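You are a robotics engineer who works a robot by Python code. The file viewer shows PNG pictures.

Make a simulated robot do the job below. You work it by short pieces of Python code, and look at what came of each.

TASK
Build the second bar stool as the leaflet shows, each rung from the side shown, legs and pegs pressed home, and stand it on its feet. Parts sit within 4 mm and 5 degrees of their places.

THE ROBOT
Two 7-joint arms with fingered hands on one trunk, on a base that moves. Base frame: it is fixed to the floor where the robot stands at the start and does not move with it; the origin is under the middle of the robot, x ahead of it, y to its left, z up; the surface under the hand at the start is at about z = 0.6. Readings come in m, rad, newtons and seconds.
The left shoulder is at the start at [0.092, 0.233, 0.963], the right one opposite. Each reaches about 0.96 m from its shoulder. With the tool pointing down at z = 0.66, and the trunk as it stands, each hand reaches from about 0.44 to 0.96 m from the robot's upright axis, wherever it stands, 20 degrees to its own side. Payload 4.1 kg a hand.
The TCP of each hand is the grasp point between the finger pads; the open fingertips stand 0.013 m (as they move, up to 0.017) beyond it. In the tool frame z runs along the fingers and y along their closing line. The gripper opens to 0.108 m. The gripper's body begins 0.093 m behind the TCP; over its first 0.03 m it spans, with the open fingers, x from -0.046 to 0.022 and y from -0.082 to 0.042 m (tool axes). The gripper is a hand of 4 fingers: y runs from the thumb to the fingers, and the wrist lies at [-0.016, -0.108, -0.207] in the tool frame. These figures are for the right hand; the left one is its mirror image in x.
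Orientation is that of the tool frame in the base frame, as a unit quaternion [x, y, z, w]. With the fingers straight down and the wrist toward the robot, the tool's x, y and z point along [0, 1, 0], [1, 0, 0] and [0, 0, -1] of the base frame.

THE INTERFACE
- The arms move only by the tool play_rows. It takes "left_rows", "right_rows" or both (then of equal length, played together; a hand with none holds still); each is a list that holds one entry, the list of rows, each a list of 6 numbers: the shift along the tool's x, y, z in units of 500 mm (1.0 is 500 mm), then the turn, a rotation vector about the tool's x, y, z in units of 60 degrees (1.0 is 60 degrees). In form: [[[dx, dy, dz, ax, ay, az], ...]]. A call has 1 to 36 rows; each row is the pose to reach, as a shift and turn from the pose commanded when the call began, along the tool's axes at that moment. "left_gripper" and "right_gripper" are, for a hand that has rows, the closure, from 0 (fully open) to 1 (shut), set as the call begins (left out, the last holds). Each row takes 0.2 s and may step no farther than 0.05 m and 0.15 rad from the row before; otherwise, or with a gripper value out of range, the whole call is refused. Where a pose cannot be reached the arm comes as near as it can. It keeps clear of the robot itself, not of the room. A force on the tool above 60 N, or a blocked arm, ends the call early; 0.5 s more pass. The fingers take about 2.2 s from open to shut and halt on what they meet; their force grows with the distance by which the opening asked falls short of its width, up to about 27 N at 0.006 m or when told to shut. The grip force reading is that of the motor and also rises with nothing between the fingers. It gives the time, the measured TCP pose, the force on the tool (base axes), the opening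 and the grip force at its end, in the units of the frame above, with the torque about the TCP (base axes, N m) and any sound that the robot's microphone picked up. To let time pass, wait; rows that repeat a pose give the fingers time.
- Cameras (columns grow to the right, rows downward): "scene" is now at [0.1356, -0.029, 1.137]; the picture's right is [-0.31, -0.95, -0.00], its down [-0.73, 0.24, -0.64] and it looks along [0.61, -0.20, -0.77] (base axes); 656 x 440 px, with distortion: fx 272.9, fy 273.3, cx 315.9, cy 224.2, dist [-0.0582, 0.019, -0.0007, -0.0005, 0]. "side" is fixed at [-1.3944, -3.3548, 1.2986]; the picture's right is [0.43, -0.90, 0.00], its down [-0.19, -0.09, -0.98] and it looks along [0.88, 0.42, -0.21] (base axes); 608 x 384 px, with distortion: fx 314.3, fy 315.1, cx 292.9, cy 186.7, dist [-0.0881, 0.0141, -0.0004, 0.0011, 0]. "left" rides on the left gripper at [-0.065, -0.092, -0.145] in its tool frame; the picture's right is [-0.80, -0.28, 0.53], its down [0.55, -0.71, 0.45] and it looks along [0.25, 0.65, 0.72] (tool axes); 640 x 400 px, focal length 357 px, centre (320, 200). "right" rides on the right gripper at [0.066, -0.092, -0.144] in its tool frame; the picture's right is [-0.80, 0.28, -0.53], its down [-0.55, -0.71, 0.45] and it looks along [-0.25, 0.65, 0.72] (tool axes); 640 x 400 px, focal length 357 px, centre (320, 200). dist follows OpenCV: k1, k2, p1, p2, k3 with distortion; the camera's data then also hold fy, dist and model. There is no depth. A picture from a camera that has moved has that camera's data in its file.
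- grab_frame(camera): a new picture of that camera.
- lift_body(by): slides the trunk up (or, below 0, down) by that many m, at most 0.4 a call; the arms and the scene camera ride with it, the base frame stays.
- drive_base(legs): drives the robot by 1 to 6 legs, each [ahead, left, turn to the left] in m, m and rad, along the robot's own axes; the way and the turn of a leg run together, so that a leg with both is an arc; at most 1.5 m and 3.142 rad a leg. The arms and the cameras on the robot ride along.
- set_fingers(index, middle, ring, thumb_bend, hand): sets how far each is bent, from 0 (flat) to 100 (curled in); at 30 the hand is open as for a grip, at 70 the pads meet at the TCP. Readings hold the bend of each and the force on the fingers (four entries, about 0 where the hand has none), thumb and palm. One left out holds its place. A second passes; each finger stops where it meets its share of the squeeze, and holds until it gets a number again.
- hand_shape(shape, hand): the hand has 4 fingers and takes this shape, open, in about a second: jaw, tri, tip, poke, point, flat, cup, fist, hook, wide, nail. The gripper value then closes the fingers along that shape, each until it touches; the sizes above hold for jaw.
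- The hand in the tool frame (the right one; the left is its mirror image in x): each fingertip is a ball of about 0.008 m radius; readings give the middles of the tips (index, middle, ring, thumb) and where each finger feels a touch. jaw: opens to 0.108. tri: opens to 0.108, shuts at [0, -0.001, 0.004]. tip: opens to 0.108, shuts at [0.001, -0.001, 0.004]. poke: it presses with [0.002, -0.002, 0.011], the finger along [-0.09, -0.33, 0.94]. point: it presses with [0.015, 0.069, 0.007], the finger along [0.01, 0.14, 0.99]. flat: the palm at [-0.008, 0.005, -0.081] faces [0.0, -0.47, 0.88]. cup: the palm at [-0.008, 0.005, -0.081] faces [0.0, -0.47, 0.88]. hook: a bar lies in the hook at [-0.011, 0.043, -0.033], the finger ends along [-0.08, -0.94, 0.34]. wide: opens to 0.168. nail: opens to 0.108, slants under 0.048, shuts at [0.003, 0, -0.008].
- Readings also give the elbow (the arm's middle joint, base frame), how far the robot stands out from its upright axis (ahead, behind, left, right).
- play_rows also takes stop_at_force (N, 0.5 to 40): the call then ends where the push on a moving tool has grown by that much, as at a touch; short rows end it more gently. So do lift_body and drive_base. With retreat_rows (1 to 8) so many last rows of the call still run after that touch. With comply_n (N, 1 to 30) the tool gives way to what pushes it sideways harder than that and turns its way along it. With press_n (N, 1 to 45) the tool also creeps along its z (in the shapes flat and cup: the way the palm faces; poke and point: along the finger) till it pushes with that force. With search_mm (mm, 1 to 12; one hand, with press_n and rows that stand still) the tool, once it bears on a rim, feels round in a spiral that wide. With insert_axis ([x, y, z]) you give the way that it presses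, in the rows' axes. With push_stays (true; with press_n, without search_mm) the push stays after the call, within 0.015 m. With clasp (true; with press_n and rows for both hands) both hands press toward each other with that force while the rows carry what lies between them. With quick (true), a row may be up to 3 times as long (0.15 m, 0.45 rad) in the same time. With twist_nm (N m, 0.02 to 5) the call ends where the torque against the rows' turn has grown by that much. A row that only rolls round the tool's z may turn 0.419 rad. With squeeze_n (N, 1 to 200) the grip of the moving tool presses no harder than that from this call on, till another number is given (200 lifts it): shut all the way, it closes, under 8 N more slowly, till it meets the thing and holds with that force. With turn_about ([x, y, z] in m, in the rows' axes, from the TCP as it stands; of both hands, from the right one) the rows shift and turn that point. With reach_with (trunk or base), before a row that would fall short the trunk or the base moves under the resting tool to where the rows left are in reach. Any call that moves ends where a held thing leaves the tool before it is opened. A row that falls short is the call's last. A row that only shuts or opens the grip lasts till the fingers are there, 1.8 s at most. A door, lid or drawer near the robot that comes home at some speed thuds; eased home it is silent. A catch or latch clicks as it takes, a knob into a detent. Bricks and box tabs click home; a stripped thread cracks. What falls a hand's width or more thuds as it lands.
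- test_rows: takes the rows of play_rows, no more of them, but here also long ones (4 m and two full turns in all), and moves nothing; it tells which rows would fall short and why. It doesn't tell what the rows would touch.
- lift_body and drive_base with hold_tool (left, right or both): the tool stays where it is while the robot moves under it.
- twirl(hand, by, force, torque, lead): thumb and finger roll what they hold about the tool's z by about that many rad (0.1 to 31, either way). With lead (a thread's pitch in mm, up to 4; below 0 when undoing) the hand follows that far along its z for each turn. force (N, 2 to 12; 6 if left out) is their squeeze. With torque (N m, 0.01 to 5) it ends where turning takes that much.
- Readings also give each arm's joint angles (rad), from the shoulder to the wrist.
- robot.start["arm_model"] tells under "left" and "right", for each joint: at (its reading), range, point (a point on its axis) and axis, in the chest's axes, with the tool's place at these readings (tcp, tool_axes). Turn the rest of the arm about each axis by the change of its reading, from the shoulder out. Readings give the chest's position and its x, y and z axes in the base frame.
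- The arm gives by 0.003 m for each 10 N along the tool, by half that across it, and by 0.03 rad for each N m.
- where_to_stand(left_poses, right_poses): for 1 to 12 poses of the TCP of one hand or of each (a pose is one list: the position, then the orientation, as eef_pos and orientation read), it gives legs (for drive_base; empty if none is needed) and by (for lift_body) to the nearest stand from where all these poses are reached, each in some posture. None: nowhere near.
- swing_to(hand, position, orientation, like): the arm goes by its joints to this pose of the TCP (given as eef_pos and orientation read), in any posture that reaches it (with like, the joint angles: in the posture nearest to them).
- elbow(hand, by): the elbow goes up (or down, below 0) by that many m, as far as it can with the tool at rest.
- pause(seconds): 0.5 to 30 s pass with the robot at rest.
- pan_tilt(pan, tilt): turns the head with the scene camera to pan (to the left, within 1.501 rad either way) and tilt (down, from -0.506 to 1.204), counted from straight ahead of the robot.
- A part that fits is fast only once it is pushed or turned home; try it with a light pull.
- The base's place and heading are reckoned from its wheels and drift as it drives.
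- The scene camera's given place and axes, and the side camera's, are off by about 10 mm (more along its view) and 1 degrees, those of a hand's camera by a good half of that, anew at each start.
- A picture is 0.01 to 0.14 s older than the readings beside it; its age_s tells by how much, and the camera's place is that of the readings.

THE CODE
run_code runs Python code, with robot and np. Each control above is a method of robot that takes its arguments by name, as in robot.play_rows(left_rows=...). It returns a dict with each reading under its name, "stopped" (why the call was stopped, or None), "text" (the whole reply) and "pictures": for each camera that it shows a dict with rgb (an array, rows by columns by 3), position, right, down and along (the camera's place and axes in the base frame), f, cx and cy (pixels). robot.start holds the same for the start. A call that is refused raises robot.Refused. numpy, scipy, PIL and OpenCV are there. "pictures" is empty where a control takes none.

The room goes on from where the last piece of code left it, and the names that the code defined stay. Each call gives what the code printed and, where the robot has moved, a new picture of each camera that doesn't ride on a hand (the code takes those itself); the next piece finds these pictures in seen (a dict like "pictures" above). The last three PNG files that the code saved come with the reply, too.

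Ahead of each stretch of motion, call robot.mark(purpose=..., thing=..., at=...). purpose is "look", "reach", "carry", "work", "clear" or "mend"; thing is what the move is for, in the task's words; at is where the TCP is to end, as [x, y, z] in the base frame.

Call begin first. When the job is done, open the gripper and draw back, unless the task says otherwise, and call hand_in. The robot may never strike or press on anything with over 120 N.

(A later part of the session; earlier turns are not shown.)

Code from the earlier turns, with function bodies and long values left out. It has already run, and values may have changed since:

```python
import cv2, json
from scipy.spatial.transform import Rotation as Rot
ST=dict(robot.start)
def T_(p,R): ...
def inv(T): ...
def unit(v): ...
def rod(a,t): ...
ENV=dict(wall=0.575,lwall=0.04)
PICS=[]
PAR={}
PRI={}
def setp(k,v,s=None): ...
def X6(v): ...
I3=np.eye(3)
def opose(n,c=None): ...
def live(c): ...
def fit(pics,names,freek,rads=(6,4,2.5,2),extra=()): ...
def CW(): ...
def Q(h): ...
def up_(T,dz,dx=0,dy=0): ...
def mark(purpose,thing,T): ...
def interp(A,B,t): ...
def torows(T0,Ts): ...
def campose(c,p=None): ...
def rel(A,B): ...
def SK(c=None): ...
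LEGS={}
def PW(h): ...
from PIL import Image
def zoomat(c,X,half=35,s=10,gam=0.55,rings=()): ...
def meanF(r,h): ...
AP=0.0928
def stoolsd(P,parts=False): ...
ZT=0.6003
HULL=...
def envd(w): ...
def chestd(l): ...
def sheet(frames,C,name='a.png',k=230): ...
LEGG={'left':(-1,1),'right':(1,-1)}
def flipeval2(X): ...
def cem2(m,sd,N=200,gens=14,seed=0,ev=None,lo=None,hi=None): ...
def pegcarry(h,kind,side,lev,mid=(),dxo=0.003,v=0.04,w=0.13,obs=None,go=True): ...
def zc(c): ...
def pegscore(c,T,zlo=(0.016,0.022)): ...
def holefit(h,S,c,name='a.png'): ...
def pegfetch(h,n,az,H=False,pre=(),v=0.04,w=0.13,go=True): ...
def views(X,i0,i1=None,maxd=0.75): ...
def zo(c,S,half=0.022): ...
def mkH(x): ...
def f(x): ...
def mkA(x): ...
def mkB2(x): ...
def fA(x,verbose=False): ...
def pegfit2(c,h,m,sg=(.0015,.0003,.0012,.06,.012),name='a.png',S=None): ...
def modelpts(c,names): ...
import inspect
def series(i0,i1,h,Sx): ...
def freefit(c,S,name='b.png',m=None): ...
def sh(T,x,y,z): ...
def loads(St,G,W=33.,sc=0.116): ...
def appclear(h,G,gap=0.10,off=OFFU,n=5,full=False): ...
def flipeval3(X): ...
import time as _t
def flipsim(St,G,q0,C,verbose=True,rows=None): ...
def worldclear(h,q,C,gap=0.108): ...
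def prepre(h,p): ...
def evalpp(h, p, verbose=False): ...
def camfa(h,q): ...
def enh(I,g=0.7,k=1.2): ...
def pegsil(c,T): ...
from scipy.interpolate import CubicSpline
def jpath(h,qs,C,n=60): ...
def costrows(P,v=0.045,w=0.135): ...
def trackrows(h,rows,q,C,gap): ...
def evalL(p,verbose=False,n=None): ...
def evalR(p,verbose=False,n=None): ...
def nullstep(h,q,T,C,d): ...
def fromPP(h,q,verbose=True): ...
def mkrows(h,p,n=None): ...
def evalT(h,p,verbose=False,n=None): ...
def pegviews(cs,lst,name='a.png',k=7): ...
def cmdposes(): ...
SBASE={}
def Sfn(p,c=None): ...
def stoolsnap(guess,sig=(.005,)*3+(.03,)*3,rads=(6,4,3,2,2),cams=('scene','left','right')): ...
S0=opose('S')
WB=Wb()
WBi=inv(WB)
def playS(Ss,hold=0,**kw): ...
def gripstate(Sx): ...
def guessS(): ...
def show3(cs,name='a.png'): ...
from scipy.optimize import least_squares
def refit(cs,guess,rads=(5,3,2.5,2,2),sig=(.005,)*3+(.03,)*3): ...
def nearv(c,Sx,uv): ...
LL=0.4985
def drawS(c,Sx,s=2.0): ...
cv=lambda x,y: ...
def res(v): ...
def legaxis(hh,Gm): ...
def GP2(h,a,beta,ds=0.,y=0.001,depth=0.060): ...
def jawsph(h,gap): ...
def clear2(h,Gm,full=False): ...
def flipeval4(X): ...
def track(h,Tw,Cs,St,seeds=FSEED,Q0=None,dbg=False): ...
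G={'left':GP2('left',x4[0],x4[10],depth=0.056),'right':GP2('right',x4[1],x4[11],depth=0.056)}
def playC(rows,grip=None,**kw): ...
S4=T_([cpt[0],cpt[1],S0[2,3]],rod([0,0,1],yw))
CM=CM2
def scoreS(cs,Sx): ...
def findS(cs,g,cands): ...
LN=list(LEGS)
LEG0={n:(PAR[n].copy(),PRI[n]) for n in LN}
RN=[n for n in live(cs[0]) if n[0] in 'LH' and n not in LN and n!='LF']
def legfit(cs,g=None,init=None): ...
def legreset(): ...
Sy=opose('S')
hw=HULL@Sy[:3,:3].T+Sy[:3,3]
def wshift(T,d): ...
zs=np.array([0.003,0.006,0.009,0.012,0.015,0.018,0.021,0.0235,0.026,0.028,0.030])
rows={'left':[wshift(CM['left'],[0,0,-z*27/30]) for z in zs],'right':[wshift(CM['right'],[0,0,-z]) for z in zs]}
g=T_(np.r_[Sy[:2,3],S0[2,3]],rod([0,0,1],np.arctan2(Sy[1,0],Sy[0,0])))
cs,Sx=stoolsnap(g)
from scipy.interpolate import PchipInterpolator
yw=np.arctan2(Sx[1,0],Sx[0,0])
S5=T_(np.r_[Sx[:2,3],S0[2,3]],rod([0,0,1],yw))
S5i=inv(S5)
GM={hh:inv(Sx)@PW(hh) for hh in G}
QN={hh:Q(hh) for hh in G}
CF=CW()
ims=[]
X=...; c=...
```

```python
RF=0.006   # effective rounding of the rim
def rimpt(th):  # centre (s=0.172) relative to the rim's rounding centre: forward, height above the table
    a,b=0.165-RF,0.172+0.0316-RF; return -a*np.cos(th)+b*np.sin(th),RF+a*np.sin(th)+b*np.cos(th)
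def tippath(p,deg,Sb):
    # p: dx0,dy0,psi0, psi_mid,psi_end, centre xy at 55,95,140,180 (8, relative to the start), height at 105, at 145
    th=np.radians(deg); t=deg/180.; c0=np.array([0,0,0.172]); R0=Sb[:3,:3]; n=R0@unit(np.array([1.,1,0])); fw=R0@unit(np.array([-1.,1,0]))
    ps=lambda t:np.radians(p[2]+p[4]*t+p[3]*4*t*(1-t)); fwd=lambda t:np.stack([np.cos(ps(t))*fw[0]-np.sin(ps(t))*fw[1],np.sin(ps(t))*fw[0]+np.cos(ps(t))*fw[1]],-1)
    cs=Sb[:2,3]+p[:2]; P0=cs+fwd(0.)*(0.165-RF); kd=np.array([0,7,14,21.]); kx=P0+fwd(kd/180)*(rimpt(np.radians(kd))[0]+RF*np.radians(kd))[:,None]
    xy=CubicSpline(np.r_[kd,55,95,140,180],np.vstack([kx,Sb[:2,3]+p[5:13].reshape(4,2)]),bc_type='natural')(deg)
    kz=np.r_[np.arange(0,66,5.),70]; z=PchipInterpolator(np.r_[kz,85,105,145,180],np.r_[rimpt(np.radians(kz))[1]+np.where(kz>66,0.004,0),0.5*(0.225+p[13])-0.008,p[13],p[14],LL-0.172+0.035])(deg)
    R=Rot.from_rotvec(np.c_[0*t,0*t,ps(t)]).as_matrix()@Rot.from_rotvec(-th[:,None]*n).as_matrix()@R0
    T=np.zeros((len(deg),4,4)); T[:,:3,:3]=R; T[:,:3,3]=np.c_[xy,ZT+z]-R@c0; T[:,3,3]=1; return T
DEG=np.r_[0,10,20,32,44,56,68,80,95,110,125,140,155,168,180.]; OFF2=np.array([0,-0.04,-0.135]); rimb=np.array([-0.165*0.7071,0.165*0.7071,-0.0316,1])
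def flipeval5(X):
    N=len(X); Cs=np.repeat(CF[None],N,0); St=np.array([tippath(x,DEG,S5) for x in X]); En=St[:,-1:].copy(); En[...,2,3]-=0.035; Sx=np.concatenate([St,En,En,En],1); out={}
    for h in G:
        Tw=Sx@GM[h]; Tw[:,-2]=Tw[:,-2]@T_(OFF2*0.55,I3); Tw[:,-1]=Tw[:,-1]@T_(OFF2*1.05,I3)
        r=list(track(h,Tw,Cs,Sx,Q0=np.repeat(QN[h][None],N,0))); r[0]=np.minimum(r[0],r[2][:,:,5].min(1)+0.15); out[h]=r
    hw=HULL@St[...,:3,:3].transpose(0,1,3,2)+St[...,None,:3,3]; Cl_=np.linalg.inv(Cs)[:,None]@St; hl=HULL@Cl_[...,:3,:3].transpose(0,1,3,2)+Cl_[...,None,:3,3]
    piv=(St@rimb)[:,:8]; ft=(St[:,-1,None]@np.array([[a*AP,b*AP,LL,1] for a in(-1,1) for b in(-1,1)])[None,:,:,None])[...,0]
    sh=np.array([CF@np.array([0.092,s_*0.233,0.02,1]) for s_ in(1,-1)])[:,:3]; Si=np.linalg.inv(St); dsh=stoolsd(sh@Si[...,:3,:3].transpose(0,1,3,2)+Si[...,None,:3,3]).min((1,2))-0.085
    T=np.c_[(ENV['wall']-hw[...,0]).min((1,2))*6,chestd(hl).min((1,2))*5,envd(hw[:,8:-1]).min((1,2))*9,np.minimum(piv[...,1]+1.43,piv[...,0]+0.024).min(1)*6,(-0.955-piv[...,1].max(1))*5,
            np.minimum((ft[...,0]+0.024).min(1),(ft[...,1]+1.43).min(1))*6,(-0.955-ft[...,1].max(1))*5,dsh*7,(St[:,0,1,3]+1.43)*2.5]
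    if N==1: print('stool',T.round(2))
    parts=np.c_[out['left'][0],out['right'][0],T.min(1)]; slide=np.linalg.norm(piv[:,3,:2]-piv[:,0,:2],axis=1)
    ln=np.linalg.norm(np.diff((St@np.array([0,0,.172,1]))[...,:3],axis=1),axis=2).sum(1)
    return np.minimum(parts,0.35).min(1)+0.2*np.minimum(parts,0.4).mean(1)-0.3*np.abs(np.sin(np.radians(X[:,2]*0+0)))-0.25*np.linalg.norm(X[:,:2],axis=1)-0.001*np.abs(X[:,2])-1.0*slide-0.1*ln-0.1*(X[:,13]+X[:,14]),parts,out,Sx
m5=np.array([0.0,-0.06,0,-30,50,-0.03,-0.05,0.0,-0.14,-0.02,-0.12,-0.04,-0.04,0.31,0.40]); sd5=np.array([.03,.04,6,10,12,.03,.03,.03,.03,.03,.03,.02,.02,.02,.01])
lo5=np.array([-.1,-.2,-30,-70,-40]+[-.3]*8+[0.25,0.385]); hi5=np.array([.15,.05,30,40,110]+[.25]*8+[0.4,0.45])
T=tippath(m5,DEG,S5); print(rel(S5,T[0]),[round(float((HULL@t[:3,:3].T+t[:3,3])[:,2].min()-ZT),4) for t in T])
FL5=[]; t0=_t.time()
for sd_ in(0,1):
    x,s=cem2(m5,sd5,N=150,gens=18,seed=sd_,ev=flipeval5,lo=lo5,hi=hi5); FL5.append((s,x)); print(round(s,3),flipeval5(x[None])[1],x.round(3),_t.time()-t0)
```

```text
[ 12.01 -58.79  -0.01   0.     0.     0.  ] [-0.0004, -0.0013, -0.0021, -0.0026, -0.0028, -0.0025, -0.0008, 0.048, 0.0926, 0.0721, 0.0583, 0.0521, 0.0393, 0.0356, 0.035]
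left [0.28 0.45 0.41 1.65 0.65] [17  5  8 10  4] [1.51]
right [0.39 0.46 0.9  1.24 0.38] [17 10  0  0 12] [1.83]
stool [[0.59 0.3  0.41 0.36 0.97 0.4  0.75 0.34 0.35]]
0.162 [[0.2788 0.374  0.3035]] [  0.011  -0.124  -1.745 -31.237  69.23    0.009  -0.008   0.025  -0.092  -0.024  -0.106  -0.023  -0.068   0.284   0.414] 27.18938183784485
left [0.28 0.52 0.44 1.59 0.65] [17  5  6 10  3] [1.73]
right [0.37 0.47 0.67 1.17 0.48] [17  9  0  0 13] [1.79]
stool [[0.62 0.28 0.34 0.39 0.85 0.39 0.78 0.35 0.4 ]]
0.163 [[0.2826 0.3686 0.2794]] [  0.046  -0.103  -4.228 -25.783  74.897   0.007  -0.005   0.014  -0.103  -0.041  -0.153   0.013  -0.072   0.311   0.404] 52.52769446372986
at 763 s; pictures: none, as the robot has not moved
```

```python
from scipy.optimize import minimize
def planar(x,mu=0.4,rf=0.006,dz=0.,W=31.,sc=0.12,kr=8.,kk=(2300.,3200.),s0=(0.008,0.002),Fs=8.,dR=0.,degs=None):
    deg=np.arange(0,180.1,1.5) if degs is None else degs; St=tippath(x,deg,S5); c=(St@np.array([0,0,.172,1]))[:,:3]; nn=St[:,:3,:3]@unit(np.array([1.,1,0])); fw=np.c_[-nn[:,1],nn[:,0]]
    du=(np.diff(c[:,:2],axis=0)*fw[1:]).sum(1); dv=(np.diff(c[:,:2],axis=0)*nn[1:,:2]).sum(1); U=np.r_[0,np.cumsum(du)]; Zc=c[:,2]-ZT+dz*np.minimum(deg/10,1); TH=np.radians(deg)
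    B=np.array([[0.1312,0.257-.172],[-0.1312,0.088-.172]]); Rm=lambda t:np.array([[np.cos(t),np.sin(t)],[-np.sin(t),np.cos(t)]])
    sig=np.zeros(2); lo=-np.array(s0); hi=lo+np.array([0.026,0.019]); st=np.array([0,Zc[0],0.]); anc=[None,None]; out=[]; Nn=np.zeros(2); Pn=np.array([W/2,W/2])
    rims=np.array([[0.165-rf,-0.2036+rf],[-0.165+rf,-0.2036+rf]])
    for i in range(len(deg)):
        Pc=np.array([U[i],Zc[i]])+(B+np.array([[0,0],[0,dR*min(deg[i]/10,1)]]))@Rm(TH[i]).T
        if i: st=st+np.array([U[i]-U[i-1],Zc[i]-Zc[i-1],TH[i]-TH[i-1]])
        def forces(v,upd_=False):
            R=Rm(v[2]); ax=R[:,1]; la=R[:,0]; F=np.array([0,-W]); rc=R@np.array([0,sc-.172]); M=rc[1]*0+rc[0]*W; info=[]; ns=sig.copy()
            for j in range(2):
                r=R@(B[j]+[0,sig[j]]); e=Pc[j]-v[:2]-r; N=kk[j]*(e@la); A=kk[j]*(e@ax); lim=Fs+0.4*abs(Nn[j])
                if abs(A)>lim: ns[j]=np.clip(sig[j]+(A-np.sign(A)*lim)/kk[j],lo[j],hi[j]); A-=kk[j]*(ns[j]-sig[j])
                f=N*la+A*ax; tq=np.clip(kr*(TH[i]-v[2]),-1,1); F=F+f; M+=r[1]*f[0]-r[0]*f[1]+tq; info+=[A,N]
            na=[None,None]; PP_=np.zeros(2); ft=0
            for j in range(2):
                r=R@rims[j]-[0,rf]; p=v[:2]+r; P=60000*np.logaddexp(0,-p[1]/1e-4)*1e-4; um=p[0]-rf*v[2]; a=um if anc[j] is None else anc[j]; f=np.clip(20000*(a-um),-mu*Pn[j],mu*Pn[j]) if P>0.05 else 0
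                f=np.clip(f,-mu*P,mu*P); na[j]=um+f/20000; PP_[j]=P; ft+=f; F=F+[f,P]; M+=r[1]*f-r[0]*P
            return (ns,na,PP_,ft,info) if upd_ else np.r_[F,M/0.15]
        for rep in range(2):
            st=least_squares(forces,st,x_scale=[1e-3,1e-3,5e-3],max_nfev=40).x; ns,na,Pn,ft,info=forces(st,True); Nn=np.array(info[1::2])
        sig,anc=ns,na; out.append(np.r_[deg[i],info,Pn.sum(),ft,sig*1000,np.degrees(st[2]-TH[i]),np.abs(forces(st)).max()])
    return np.array(out)
x5=FL5[0][1]; t0=_t.time(); o=planar(x5); print(_t.time()-t0); print('deg A_L N_L A_R N_R table fric slipL slipR dtheta'); print(o[::5].round(1))
def summ(o):
    cth=np.cos(np.radians(o[:,0])); return 'net tension L %.1f R %.1f@%d  |N| L %.0f R %.0f  table max %.0f'%((o[:,1]-4.4*cth).max(),(o[:,3]-4.4*cth).max(),o[(o[:,3]-4.4*cth).argmax(),0],np.abs(o[:,2]).max(),np.abs(o[:,4]).max(),o[:,5].max())
dg=np.arange(0,110.1,2.)
for kw in(dict(mu=0.2),dict(mu=0.7),dict(rf=0.0001),dict(rf=0.011),dict(dz=0.003),dict(dz=-0.003),dict(dR=-0.004),dict(kr=20.)): print(kw,summ(planar(x5,degs=dg,**kw)))
```

```text
1.6671333312988281
deg A_L N_L A_R N_R table fric slipL slipR dtheta
[[  0.    0.6  -0.    0.8   0.   29.7   0.    0.    0.    0.    0. ]
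 [  7.5   1.3   5.8   8.    0.8  22.5  -7.7   0.    1.6  -0.8   0. ]
 [ 15.    1.    5.2   6.3   0.8  25.3  -7.6   0.    1.6  -0.7   0. ]
 [ 22.5  -0.1   3.9   6.1  -1.9  26.1  -4.1   0.    1.6  -0.8   0. ]
 [ 30.   -7.1   1.7  10.6 -13.7  22.3   8.9   0.    1.6  -1.7   0. ]
 [ 37.5  -9.    2.4   7.2 -13.8  25.8  10.3  -0.8   1.6  -1.9   0. ]
 [ 45.   -9.2   3.1   3.3 -13.1  28.5  11.4  -2.1   1.6  -1.9   0. ]
 [ 52.5  -9.6   4.1  -1.4 -11.2  32.5  13.   -3.1   1.6  -1.8   0. ]
 [ 60.   -9.    4.5  -5.9  -7.6  36.1  14.4  -3.2   1.6  -1.5   0. ]
 [ 67.5  -4.9   2.3  -7.4  -6.3  32.2  12.9  -3.2   1.6  -1.    0. ]
 [ 75.    3.6  -8.4   5.  -21.4   0.    0.   -3.2   1.6  -1.1   0. ]
 [ 82.5   1.7  -8.6   3.  -22.1   0.    0.   -3.2   1.6  -1.1   0. ]
 [ 90.   -0.2  -8.5   0.9 -22.4   0.    0.   -3.2   1.6  -1.1   0. ]
 [ 97.5  -2.1  -8.3  -1.3 -22.5   0.    0.   -3.2   1.6  -1.2   0. ]
 [105.   -3.9  -8.   -3.5 -22.1   0.    0.   -3.2   1.6  -1.2   0. ]
 [112.5  -5.6  -7.4  -5.6 -21.5   0.    0.   -3.2   1.6  -1.2   0. ]
 [120.   -7.2  -6.7  -7.7 -20.5   0.    0.   -3.2   1.6  -1.2   0. ]
 [127.5  -8.6  -5.8  -9.7 -19.2   0.    0.   -3.2   1.6  -1.2   0. ]
 [135.   -9.8  -4.7 -11.6 -17.6   0.    0.   -3.2   1.6  -1.2   0. ]
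 [142.5  -8.6  -1.4 -15.2 -18.3   0.    0.   -7.7   1.5  -1.8   0.2]
 [150.  -10.9  -1.8 -15.6 -14.3   0.    0.   -8.   -2.   -1.3   0. ]
 [157.5 -11.5  -0.4 -16.9 -12.1   0.    0.   -8.   -2.   -1.2   0. ]
 [165.  -11.8   1.  -17.9  -9.7   0.    0.   -8.   -2.   -1.2   0. ]
 [172.5 -11.9   2.5 -18.7  -7.2   0.    0.   -8.   -2.   -1.2   0. ]
 [180.  -11.7   4.  -19.3  -4.6   0.    0.   -8.   -2.   -1.1   0. ]]
{'mu': 0.2} net tension L 2.1 R 5.8@2  |N| L 9 R 22  table max 39
{'mu': 0.7} net tension L 4.9 R 10.0@30  |N| L 11 R 24  table max 44
{'rf': 0.0001} net tension L 3.9 R 6.2@28  |N| L 10 R 23  table max 45
{'rf': 0.011} net tension L 1.2 R 8.4@28  |N| L 10 R 21  table max 30
{'dz': 0.003} net tension L 3.3 R 7.6@26  |N| L 8 R 23  table max 30
{'dz': -0.003} net tension L 3.5 R 5.6@30  |N| L 9 R 23  table max 45
{'dR': -0.004} net tension L 4.1 R 5.4@28  |N| L 8 R 23  table max 42
{'kr': 20.0} net tension L 2.3 R 6.3@28  |N| L 10 R 21  table max 35
at 763 s; pictures: none, as the robot has not moved
```

```python
src=inspect.getsource(tippath).replace('kd=np.array([0,7,14,21.])','kd=np.array([0,7,14,21.,28.])').replace('np.r_[kd,55,95,140,180]','np.r_[kd,60,97,140,180]'); exec(src)
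FL6=[]; t0=_t.time()
for sd_,m in((0,FL5[0][1]),(1,FL5[1][1])):
    m=m.copy(); m[5:7]+=[-0.005,0.01]
    x,s=cem2(m,sd5*0.7,N=150,gens=18,seed=sd_,ev=flipeval5,lo=lo5,hi=hi5); FL6.append((s,x)); print(round(s,3),flipeval5(x[None])[1],x.round(3),_t.time()-t0)
x6=max(FL6,key=lambda z:z[0])[1]
for kw in(dict(),dict(mu=0.7),dict(rf=0.011),dict(dz=0.003),dict(dz=-0.003)): print(kw,summ(planar(x6,degs=dg,dR=-0.001,**kw)))
deg=np.arange(0,180.1,4.); St=tippath(x6,deg,S5); pre=[interp(S5,St[0],t) for t in np.linspace(0,1,8)]
L,QQ=flipsim(pre+list(St)+[up_(St[-1],-0.035)],GM,QN,CF); print('env L',(L[::3,4]*1000).round(0)); print('env R',(L[::3,11]*1000).round(0)); print('stool-chest',(L[::3,16]*1000).round(0))
print('pivot',(St@rimb)[:20:2,:2].round(3).tolist()); print('feet',[(St[-1]@np.array([a*AP,b*AP,LL,1]))[:3].round(3) for a in(-1,1) for b in(-1,1)])
sheet([(St[i],{'left':QQ[8+i][0],'right':QQ[8+i][1]}) for i in(0,8,16,26,45)],CF)
```

```text
left [0.29 0.51 0.5  1.65 0.64] [17  4  6 10  3] [1.57]
right [0.36 0.47 0.65 1.17 0.41] [17  9  0  0 12] [1.68]
stool [[0.43 0.37 0.33 0.31 0.84 0.3  0.85 0.43 0.41]]
0.188 [[0.2881 0.3451 0.2973]] [  0.04   -0.099  -3.282 -29.368  72.64    0.035  -0.021   0.046  -0.103  -0.016  -0.122   0.006  -0.087   0.308   0.402] 21.829823970794678
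left [0.29 0.52 0.49 1.74 0.64] [17  5  6 15  3] [1.66]
right [0.34 0.47 0.66 1.17 0.4 ] [17  9  0  0 12] [1.77]
stool [[0.52 0.31 0.36 0.32 0.83 0.32 0.84 0.41 0.4 ]]
0.184 [[0.2874 0.3432 0.3124]] [  0.043  -0.102  -5.868 -26.653  76.099   0.028  -0.021   0.029  -0.098  -0.006  -0.093   0.016  -0.084   0.338   0.411] 46.73769283294678
{} net tension L 3.2 R 5.1@34  |N| L 8 R 23  table max 39
{'mu': 0.7} net tension L 5.3 R 8.1@34  |N| L 12 R 25  table max 47
{'rf': 0.011} net tension L 1.4 R 7.2@32  |N| L 10 R 21  table max 30
{'dz': 0.003} net tension L 3.3 R 6.3@32  |N| L 9 R 22  table max 30
{'dz': -0.003} net tension L 4.0 R 4.5@2  |N| L 11 R 23  table max 48
left margin 0.42 err 0.0001 dq 0.19 arm-stool 0.035 env 0.042@26 body 0.156 cam-forearm -0.010 [ 0.45  0.7  -0.48  1.63 -1.3   0.22 -2.58]
right margin 0.46 err 0.0001 dq 0.15 arm-stool 0.041 env 0.019@2 body 0.094 cam-forearm -0.020 [ 0.75  0.47 -0.49  1.79 -0.89  1.13 -2.54]
l-r 0.178 stool-env -0.003 stool-chest 0.074
env L [121. 125. 148. 146. 120. 114. 106.  98.  54.  42.  50.  61.  75.  83.  94. 100. 106. 120.  91.]
env R [ 19.  19.  40.  66. 121. 180. 220. 211. 183. 174. 184. 211. 253. 305. 354. 394. 332. 256. 193.]
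stool-chest [222. 254. 287. 276. 214. 123.  87.  86.  93.  93.  95. 101.  93.  75.  80. 114. 174. 241. 227.]
pivot [[0.175, -1.122], [0.175, -1.122], [0.176, -1.122], [0.175, -1.122], [0.181, -1.129], [0.205, -1.155], [0.24, -1.196], [0.278, -1.244], [0.314, -1.293], [0.344, -1.339]]
feet [array([ 0.253, -1.38 ,  0.635]), array([ 0.352, -1.223,  0.635]), array([ 0.096, -1.282,  0.635]), array([ 0.195, -1.125,  0.635])]
at 763 s; pictures: a.png
```

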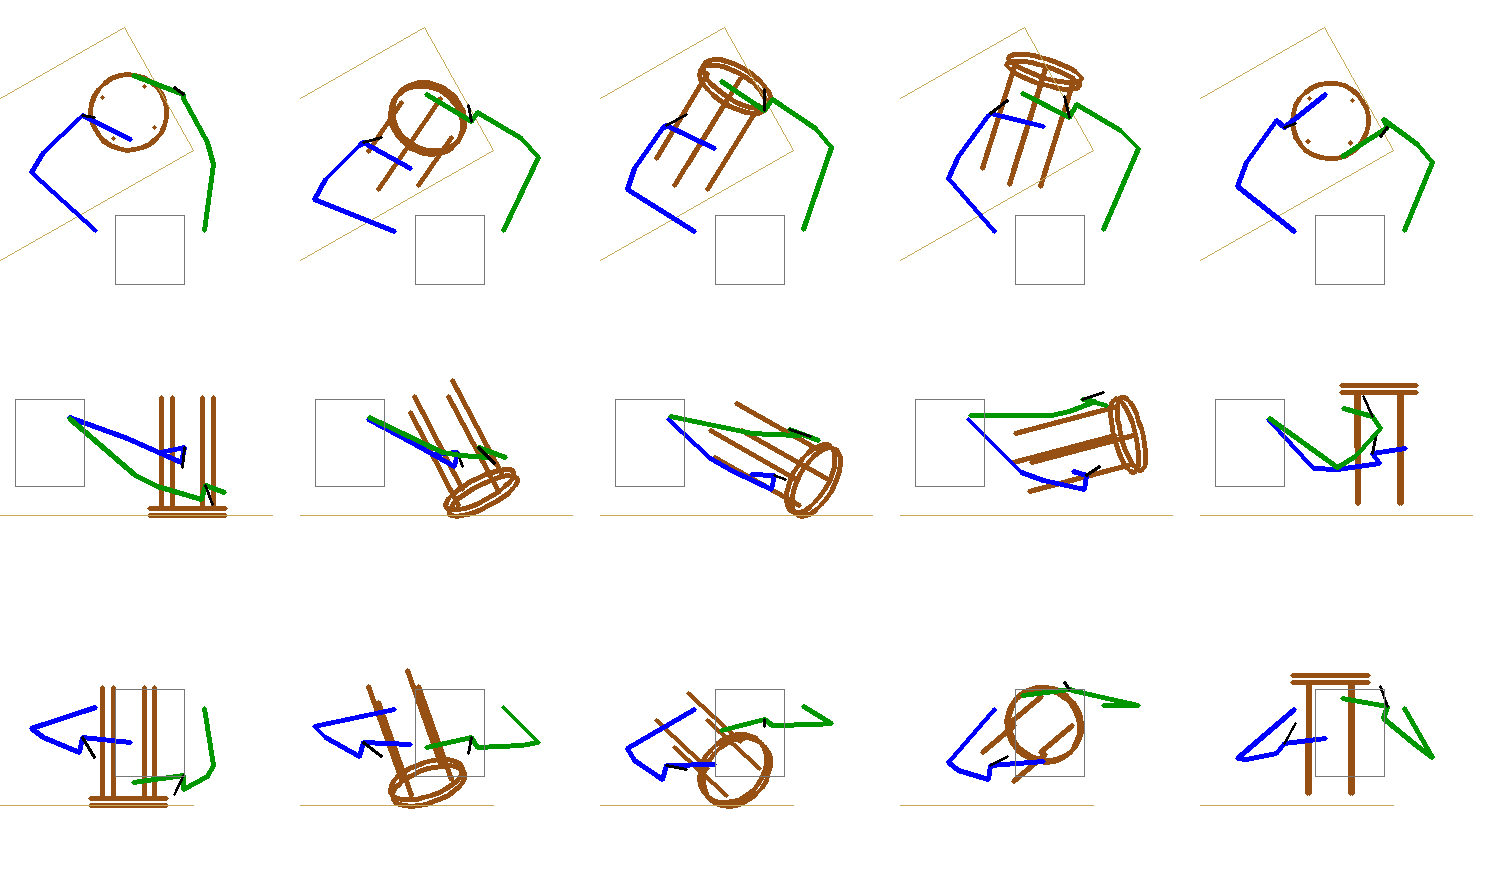

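```python
import io,contextlib
def quiet(f,*a,**k):
    with contextlib.redirect_stdout(io.StringIO()): return f(*a,**k)
CM=quiet(cmdposes)
GC={hh:S5i@up_(WB@CM[hh],0.0018) for hh in G}
for hh in G: print(hh,'commanded vs seen grip',rel(GM[hh],GC[hh]))
pre=[interp(S5,tippath(x6,np.array([0.,1]),S5)[0],t) for t in(0.04,0.14,0.30,0.50,0.70,0.86,0.96,1.0)]
allS=pre[1::3]+list(tippath(x6,np.linspace(6,180,30),S5)); allS+=[up_(allS[-1],-0.035)]
r=robot.test_rows(**{hh+'_rows':[torows(CM[hh],[WBi@T@GC[hh] for T in allS])] for hh in G}); print(r['text'][:60]); assert r['text'].startswith('every row')
seg=pre+list(tippath(x6,np.array([1.,2.5,4.5,7,10,13.5,17,20.5,23.5,26,28.]),S5))
mark('carry','stool: tip it on its rim',seg[-1]@GM['left'])
r=playS(seg,hold=2)
def legforces(Sx):
    for hh in G:
        F=-(WB[:3,:3]@meanF(ST,hh))@Sx[:3,:3]; print('  ',hh,'hand on stool: along leg %.1f, forward %.1f, sideways %.1f'%(F[2],(F[1]-F[0])*0.7071,(F[0]+F[1])*0.7071),'bend',ST[hh+'_bend'])
    print('   hands bear %.1f N'%-(meanF(ST,'left')[2]+meanF(ST,'right')[2]))
cs,Sx=stoolsnap(guessS()); print(rel(seg[-1],Sx)); gripstate(Sx); legforces(Sx); hw=HULL@Sx[:3,:3].T+Sx[:3,3]; print('lowest (sharp rim)',hw[:,2].min()-ZT,'rim pt',(Sx@rimb)[:3]-[0,0,ZT])
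Image.fromarray(drawS(cs[0],Sx,2.2)).save('b.png'); Image.fromarray(np.vstack([drawS(c,Sx,1.2) for c in cs[1:]])).save('a.png')
```

```text
left commanded vs seen grip [-0.16 -1.72 -1.82  0.01  0.83 -0.3 ]
right commanded vs seen grip [ 0.96  0.31 -0.69  0.19 -1.21  0.61]
every row is in reach
left fingertips at the last pose, as n
t 767.8 stopped: None base [-0.0479, -0.6304, -0.729] chest z 1.0173
  left [0.332, -0.7538, 0.8742] F [0.5, -5.6, 11.2] M [0.78, -0.63, -0.37] gap 0.0556 grip 12.8 ff [0.0, 6.0, 13.8, 0.0, 0.3, 5.8] q [0.677, 1.311, -1.101, 1.953, -0.347, 1.445, -0.822]
  right [0.525, -1.0152, 0.8345] F [-0.8, 2.0, -1.2] M [-0.2, 0.14, -0.15] gap 0.0322 grip 13.9 ff [0.1, 7.0, 9.1, 0.0, 6.6, 4.9] q [0.902, 0.597, -1.005, 1.525, -1.121, 0.312, 0.145]
['left_mean force: [0.22, -6.65, 10.78]', 'right_mean force: [-0.12, 2.07, -0.49]']
   left measured - commanded (world mm) [ 1.  -3.4  2.4] [-0.96 -1.03 -0.41]
   right measured - commanded (world mm) [ 0.1 -2.  -0.5] [-0.03  0.33 -0.33]
pics [(618, 'scene'), (619, 'left'), (620, 'right')]
median resid 0.45 px 1288
[-1.65  1.91 -1.78  1.2   1.13 -1.04]
   left leg in tool [ 10.9  -2.5 -70. ] turn [0.03 0.53 0.51] tips y [-0.0245, -0.0177, -0.0293, -0.0731] touch [None, [0.0098, -0.0149, -0.0584], [0.0278, -0.0238, -0.068], [-0.0091, -0.023, -0.0782]]
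   right leg in tool [-13.7  -2.4 -66.1] turn [-0.73 -1.15 -1.08] tips y [-0.0181, -0.0183, -0.0266, -0.0313] touch [None, [-0.0148, -0.0151, -0.0547], [-0.0309, 0.013, -0.0616], [0.0092, -0.0179, -0.0783]]
   left hand on stool: along leg -6.8, forward 10.6, sideways 1.2 bend [94.0, 95.0, 99.0, 20.0]
   right hand on stool: along leg -0.5, forward -2.1, sideways -0.3 bend [90.0, 95.0, 96.0, 14.0]
   hands bear -10.3 N
lowest (sharp rim) -0.0013746312809477246 rim pt [ 0.1767 -1.1173 -0.001 ]
at 768 s; pictures: scene, side, b.png, a.png
```

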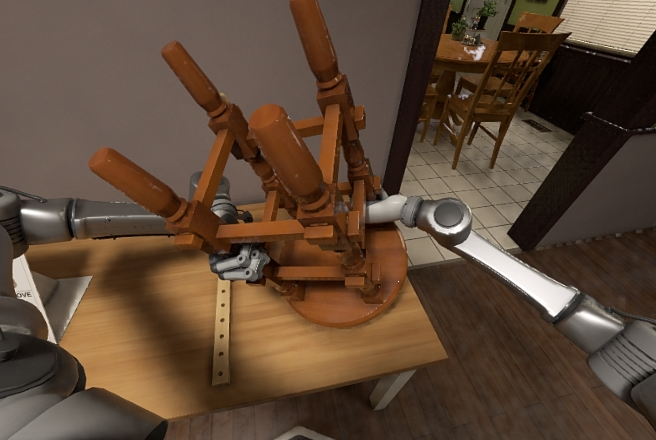

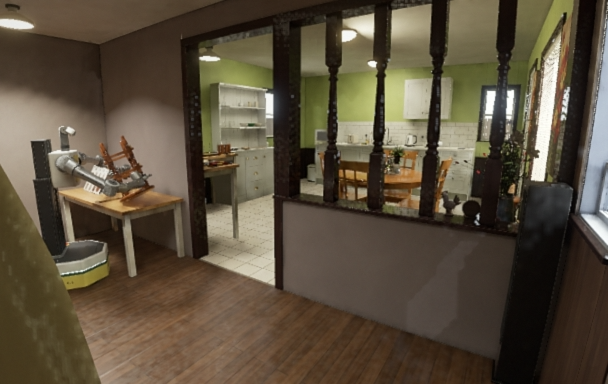

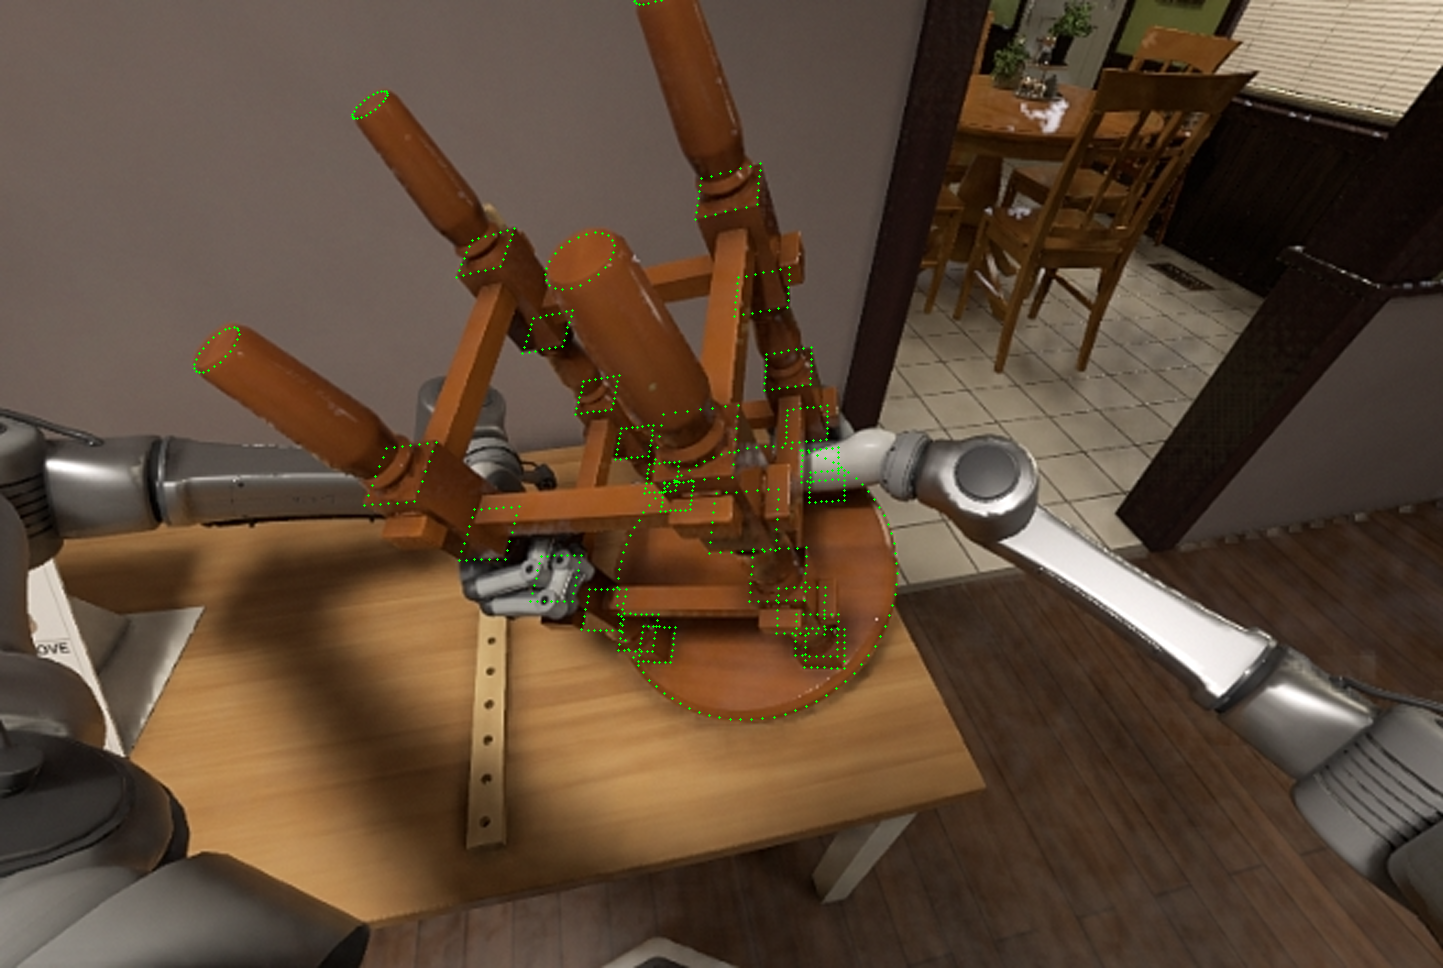

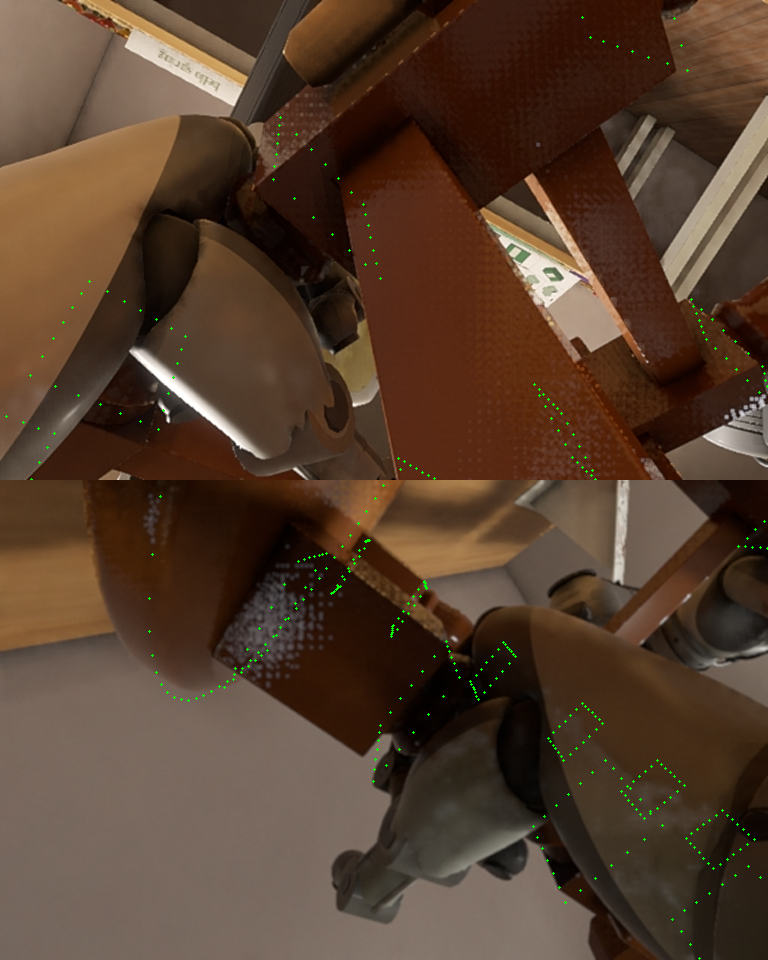

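```python
def findS(cs,g,cands,good=3300):
    best=None
    for d in cands:
        s,Sx,t=scoreS(cs,g@T_([0,0,.172],I3)@X6(np.array(d,float))@T_([0,0,-.172],I3))
        if best is None or s>best[0]: best=(s,Sx,t)
        if s>good: break
    print('  best',round(best[0]),best[2]); return refit(cs,best[1],rads=(2.5,2,2))
Sx=findS(cs,Sx,[[a,-a,dz,0,0,0] for dz in(-0.003,0,0.003) for a in(0,0.002,-0.002)])
print(rel(seg[-1],Sx)); gripstate(Sx); legforces(Sx); print('rim pt',(Sx@rimb)[:3]-[0,0,ZT],'tilt',np.degrees(np.arccos(Sx[2,2])))
o=legfit(cs,Sx); legreset(); Sx=refit(cs,Sx,rads=(2,2))
Image.fromarray(np.vstack([drawS(c,Sx,1.2) for c in cs[1:]])).save('a.png')
```

```text
best 3113 median resid 0.30 px 1401
median resid 0.29 px 1463
[-5.16  4.37 -3.06  1.66  1.88 -1.52]
   left leg in tool [ 14.3  -6.  -72.8] turn [0.52 0.84 1.69] tips y [-0.0245, -0.0177, -0.0293, -0.0731] touch [None, [0.0098, -0.0149, -0.0584], [0.0278, -0.0238, -0.068], [-0.0091, -0.023, -0.0782]]
   right leg in tool [ -8.7   0.5 -68.9] turn [-1.19 -1.79 -1.88] tips y [-0.0181, -0.0183, -0.0266, -0.0313] touch [None, [-0.0148, -0.0151, -0.0547], [-0.0309, 0.013, -0.0616], [0.0092, -0.0179, -0.0783]]
   left hand on stool: along leg -6.9, forward 10.6, sideways 1.1 bend [94.0, 95.0, 99.0, 20.0]
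   right hand on stool: along leg -0.4, forward -2.1, sideways -0.3 bend [90.0, 95.0, 96.0, 14.0]
   hands bear -10.3 N
rim pt [ 0.1752 -1.1129 -0.0021] tilt 25.49440283200342
median resid 0.31 px 897
   L+1+1 dz -0.8 ± 1.7 tilt [ 0.  -0.1]
   L+1-1 dz -0.1 ± 1.7 tilt [-0.   0.1]
   L-1+1 dz 0.5 ± 1.7 tilt [-0.  0.]
   L-1-1 dz 0.2 ± 1.7 tilt [-0.  -0.1]
median resid 0.31 px 1461
at 768 s; pictures: a.png
```

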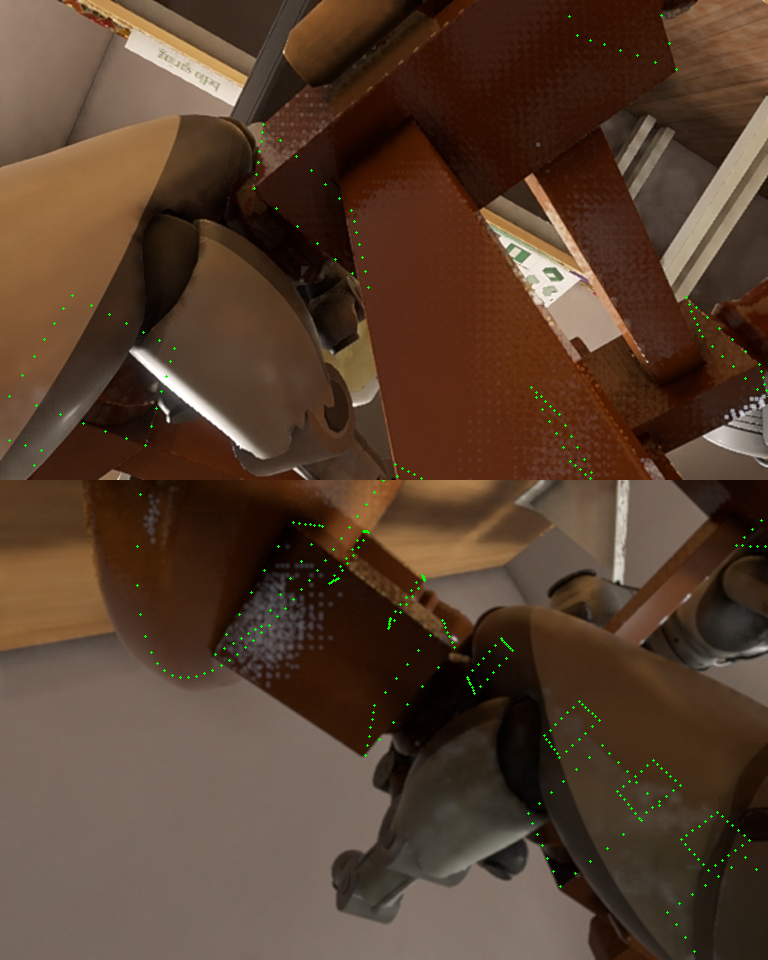

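```python
dg2=np.array([29,31,33.5,36.5,40,43.5,47,50.5,54,57.5,61,64.5,68,71.5,75,78.5,82,85,87,88.])
seg=[up_(T,0.0015*min(1,(d-28)/6)) for T,d in zip(tippath(x6,dg2,S5),dg2)]
mark('carry','stool: turn it over',seg[-1]@GM['left'])
GMs=dict(GM); GM={hh:inv(Sx)@PW(hh) for hh in G}
r=playS(seg,hold=2)
cs,Sx=stoolsnap(guessS()); Sx=findS(cs,Sx,[[a,-a,dz,0,0,0] for dz in(0,-0.004,0.004) for a in(0,0.003,-0.003)],good=2900)
print(rel(seg[-1],Sx)); gripstate(Sx); legforces(Sx); hw=HULL@Sx[:3,:3].T+Sx[:3,3]; print('lowest',hw[:,2].min()-ZT,'tilt',np.degrees(np.arccos(Sx[2,2])))
Image.fromarray(drawS(cs[0],Sx,2.2)).save('b.png'); Image.fromarray(np.vstack([drawS(c,Sx,1.2) for c in cs[1:]])).save('a.png')
```

```text
t 772.4 stopped: None base [-0.0479, -0.6304, -0.729] chest z 1.018
  left [0.3873, -0.911, 0.7733] F [1.3, -2.1, -5.4] M [0.08, 0.22, 0.1] gap 0.0556 grip 16.7 ff [0.1, 4.5, 12.1, 0.0, 0.0, 15.8] q [0.627, 0.791, -0.941, 1.375, -0.597, 1.365, -1.803]
  right [0.577, -1.0259, 1.0088] F [-0.6, 1.7, -28.5] M [0.24, -1.68, -0.36] gap 0.0322 grip 23.3 ff [0.0, 5.6, 16.6, 0.0, 3.7, 19.7] q [1.304, 0.675, -1.063, 1.438, -1.393, 0.401, -0.3]
['left_mean force: [1.17, -1.86, -5.32]', 'right_mean force: [-1.06, 1.99, -28.61]']
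   left measured - commanded (world mm) [-0.3 -2.5  1.7] [ 0.37 -0.37 -0.29]
   right measured - commanded (world mm) [ 0.2 -1.6 -5.4] [ 2.53  0.05 -0.63]
pics [(621, 'scene'), (622, 'left'), (623, 'right')]
median resid 0.43 px 1082
  best 2749 median resid 0.28 px 1182
median resid 0.31 px 1286
[-14.56   8.11  -0.73   1.22   3.5    0.05]
   left leg in tool [ 20.9  -4.3 -75.3] turn [-0.38 -0.04  1.38] tips y [-0.0245, -0.017, -0.0283, -0.0731] touch [None, [0.0103, -0.0137, -0.0581], [0.0288, -0.0225, -0.0673], None]
   right leg in tool [ -7.2  -0.2 -69.7] turn [ 4.23 -1.66 -0.54] tips y [-0.0181, -0.017, -0.0271, -0.0313] touch [None, [-0.0143, -0.0148, -0.0549], [-0.0319, 0.0137, -0.0627], [0.0089, -0.0176, -0.078]]
   left hand on stool: along leg 2.7, forward -5.1, sideways -0.4 bend [94.0, 95.0, 99.0, 19.0]
   right hand on stool: along leg 0.4, forward -28.7, sideways 0.1 bend [90.0, 95.0, 96.0, 15.0]
   hands bear 33.9 N
lowest 0.07768500168838532 tilt 84.66679553000067
at 772 s; pictures: scene, side, b.png, a.png
```

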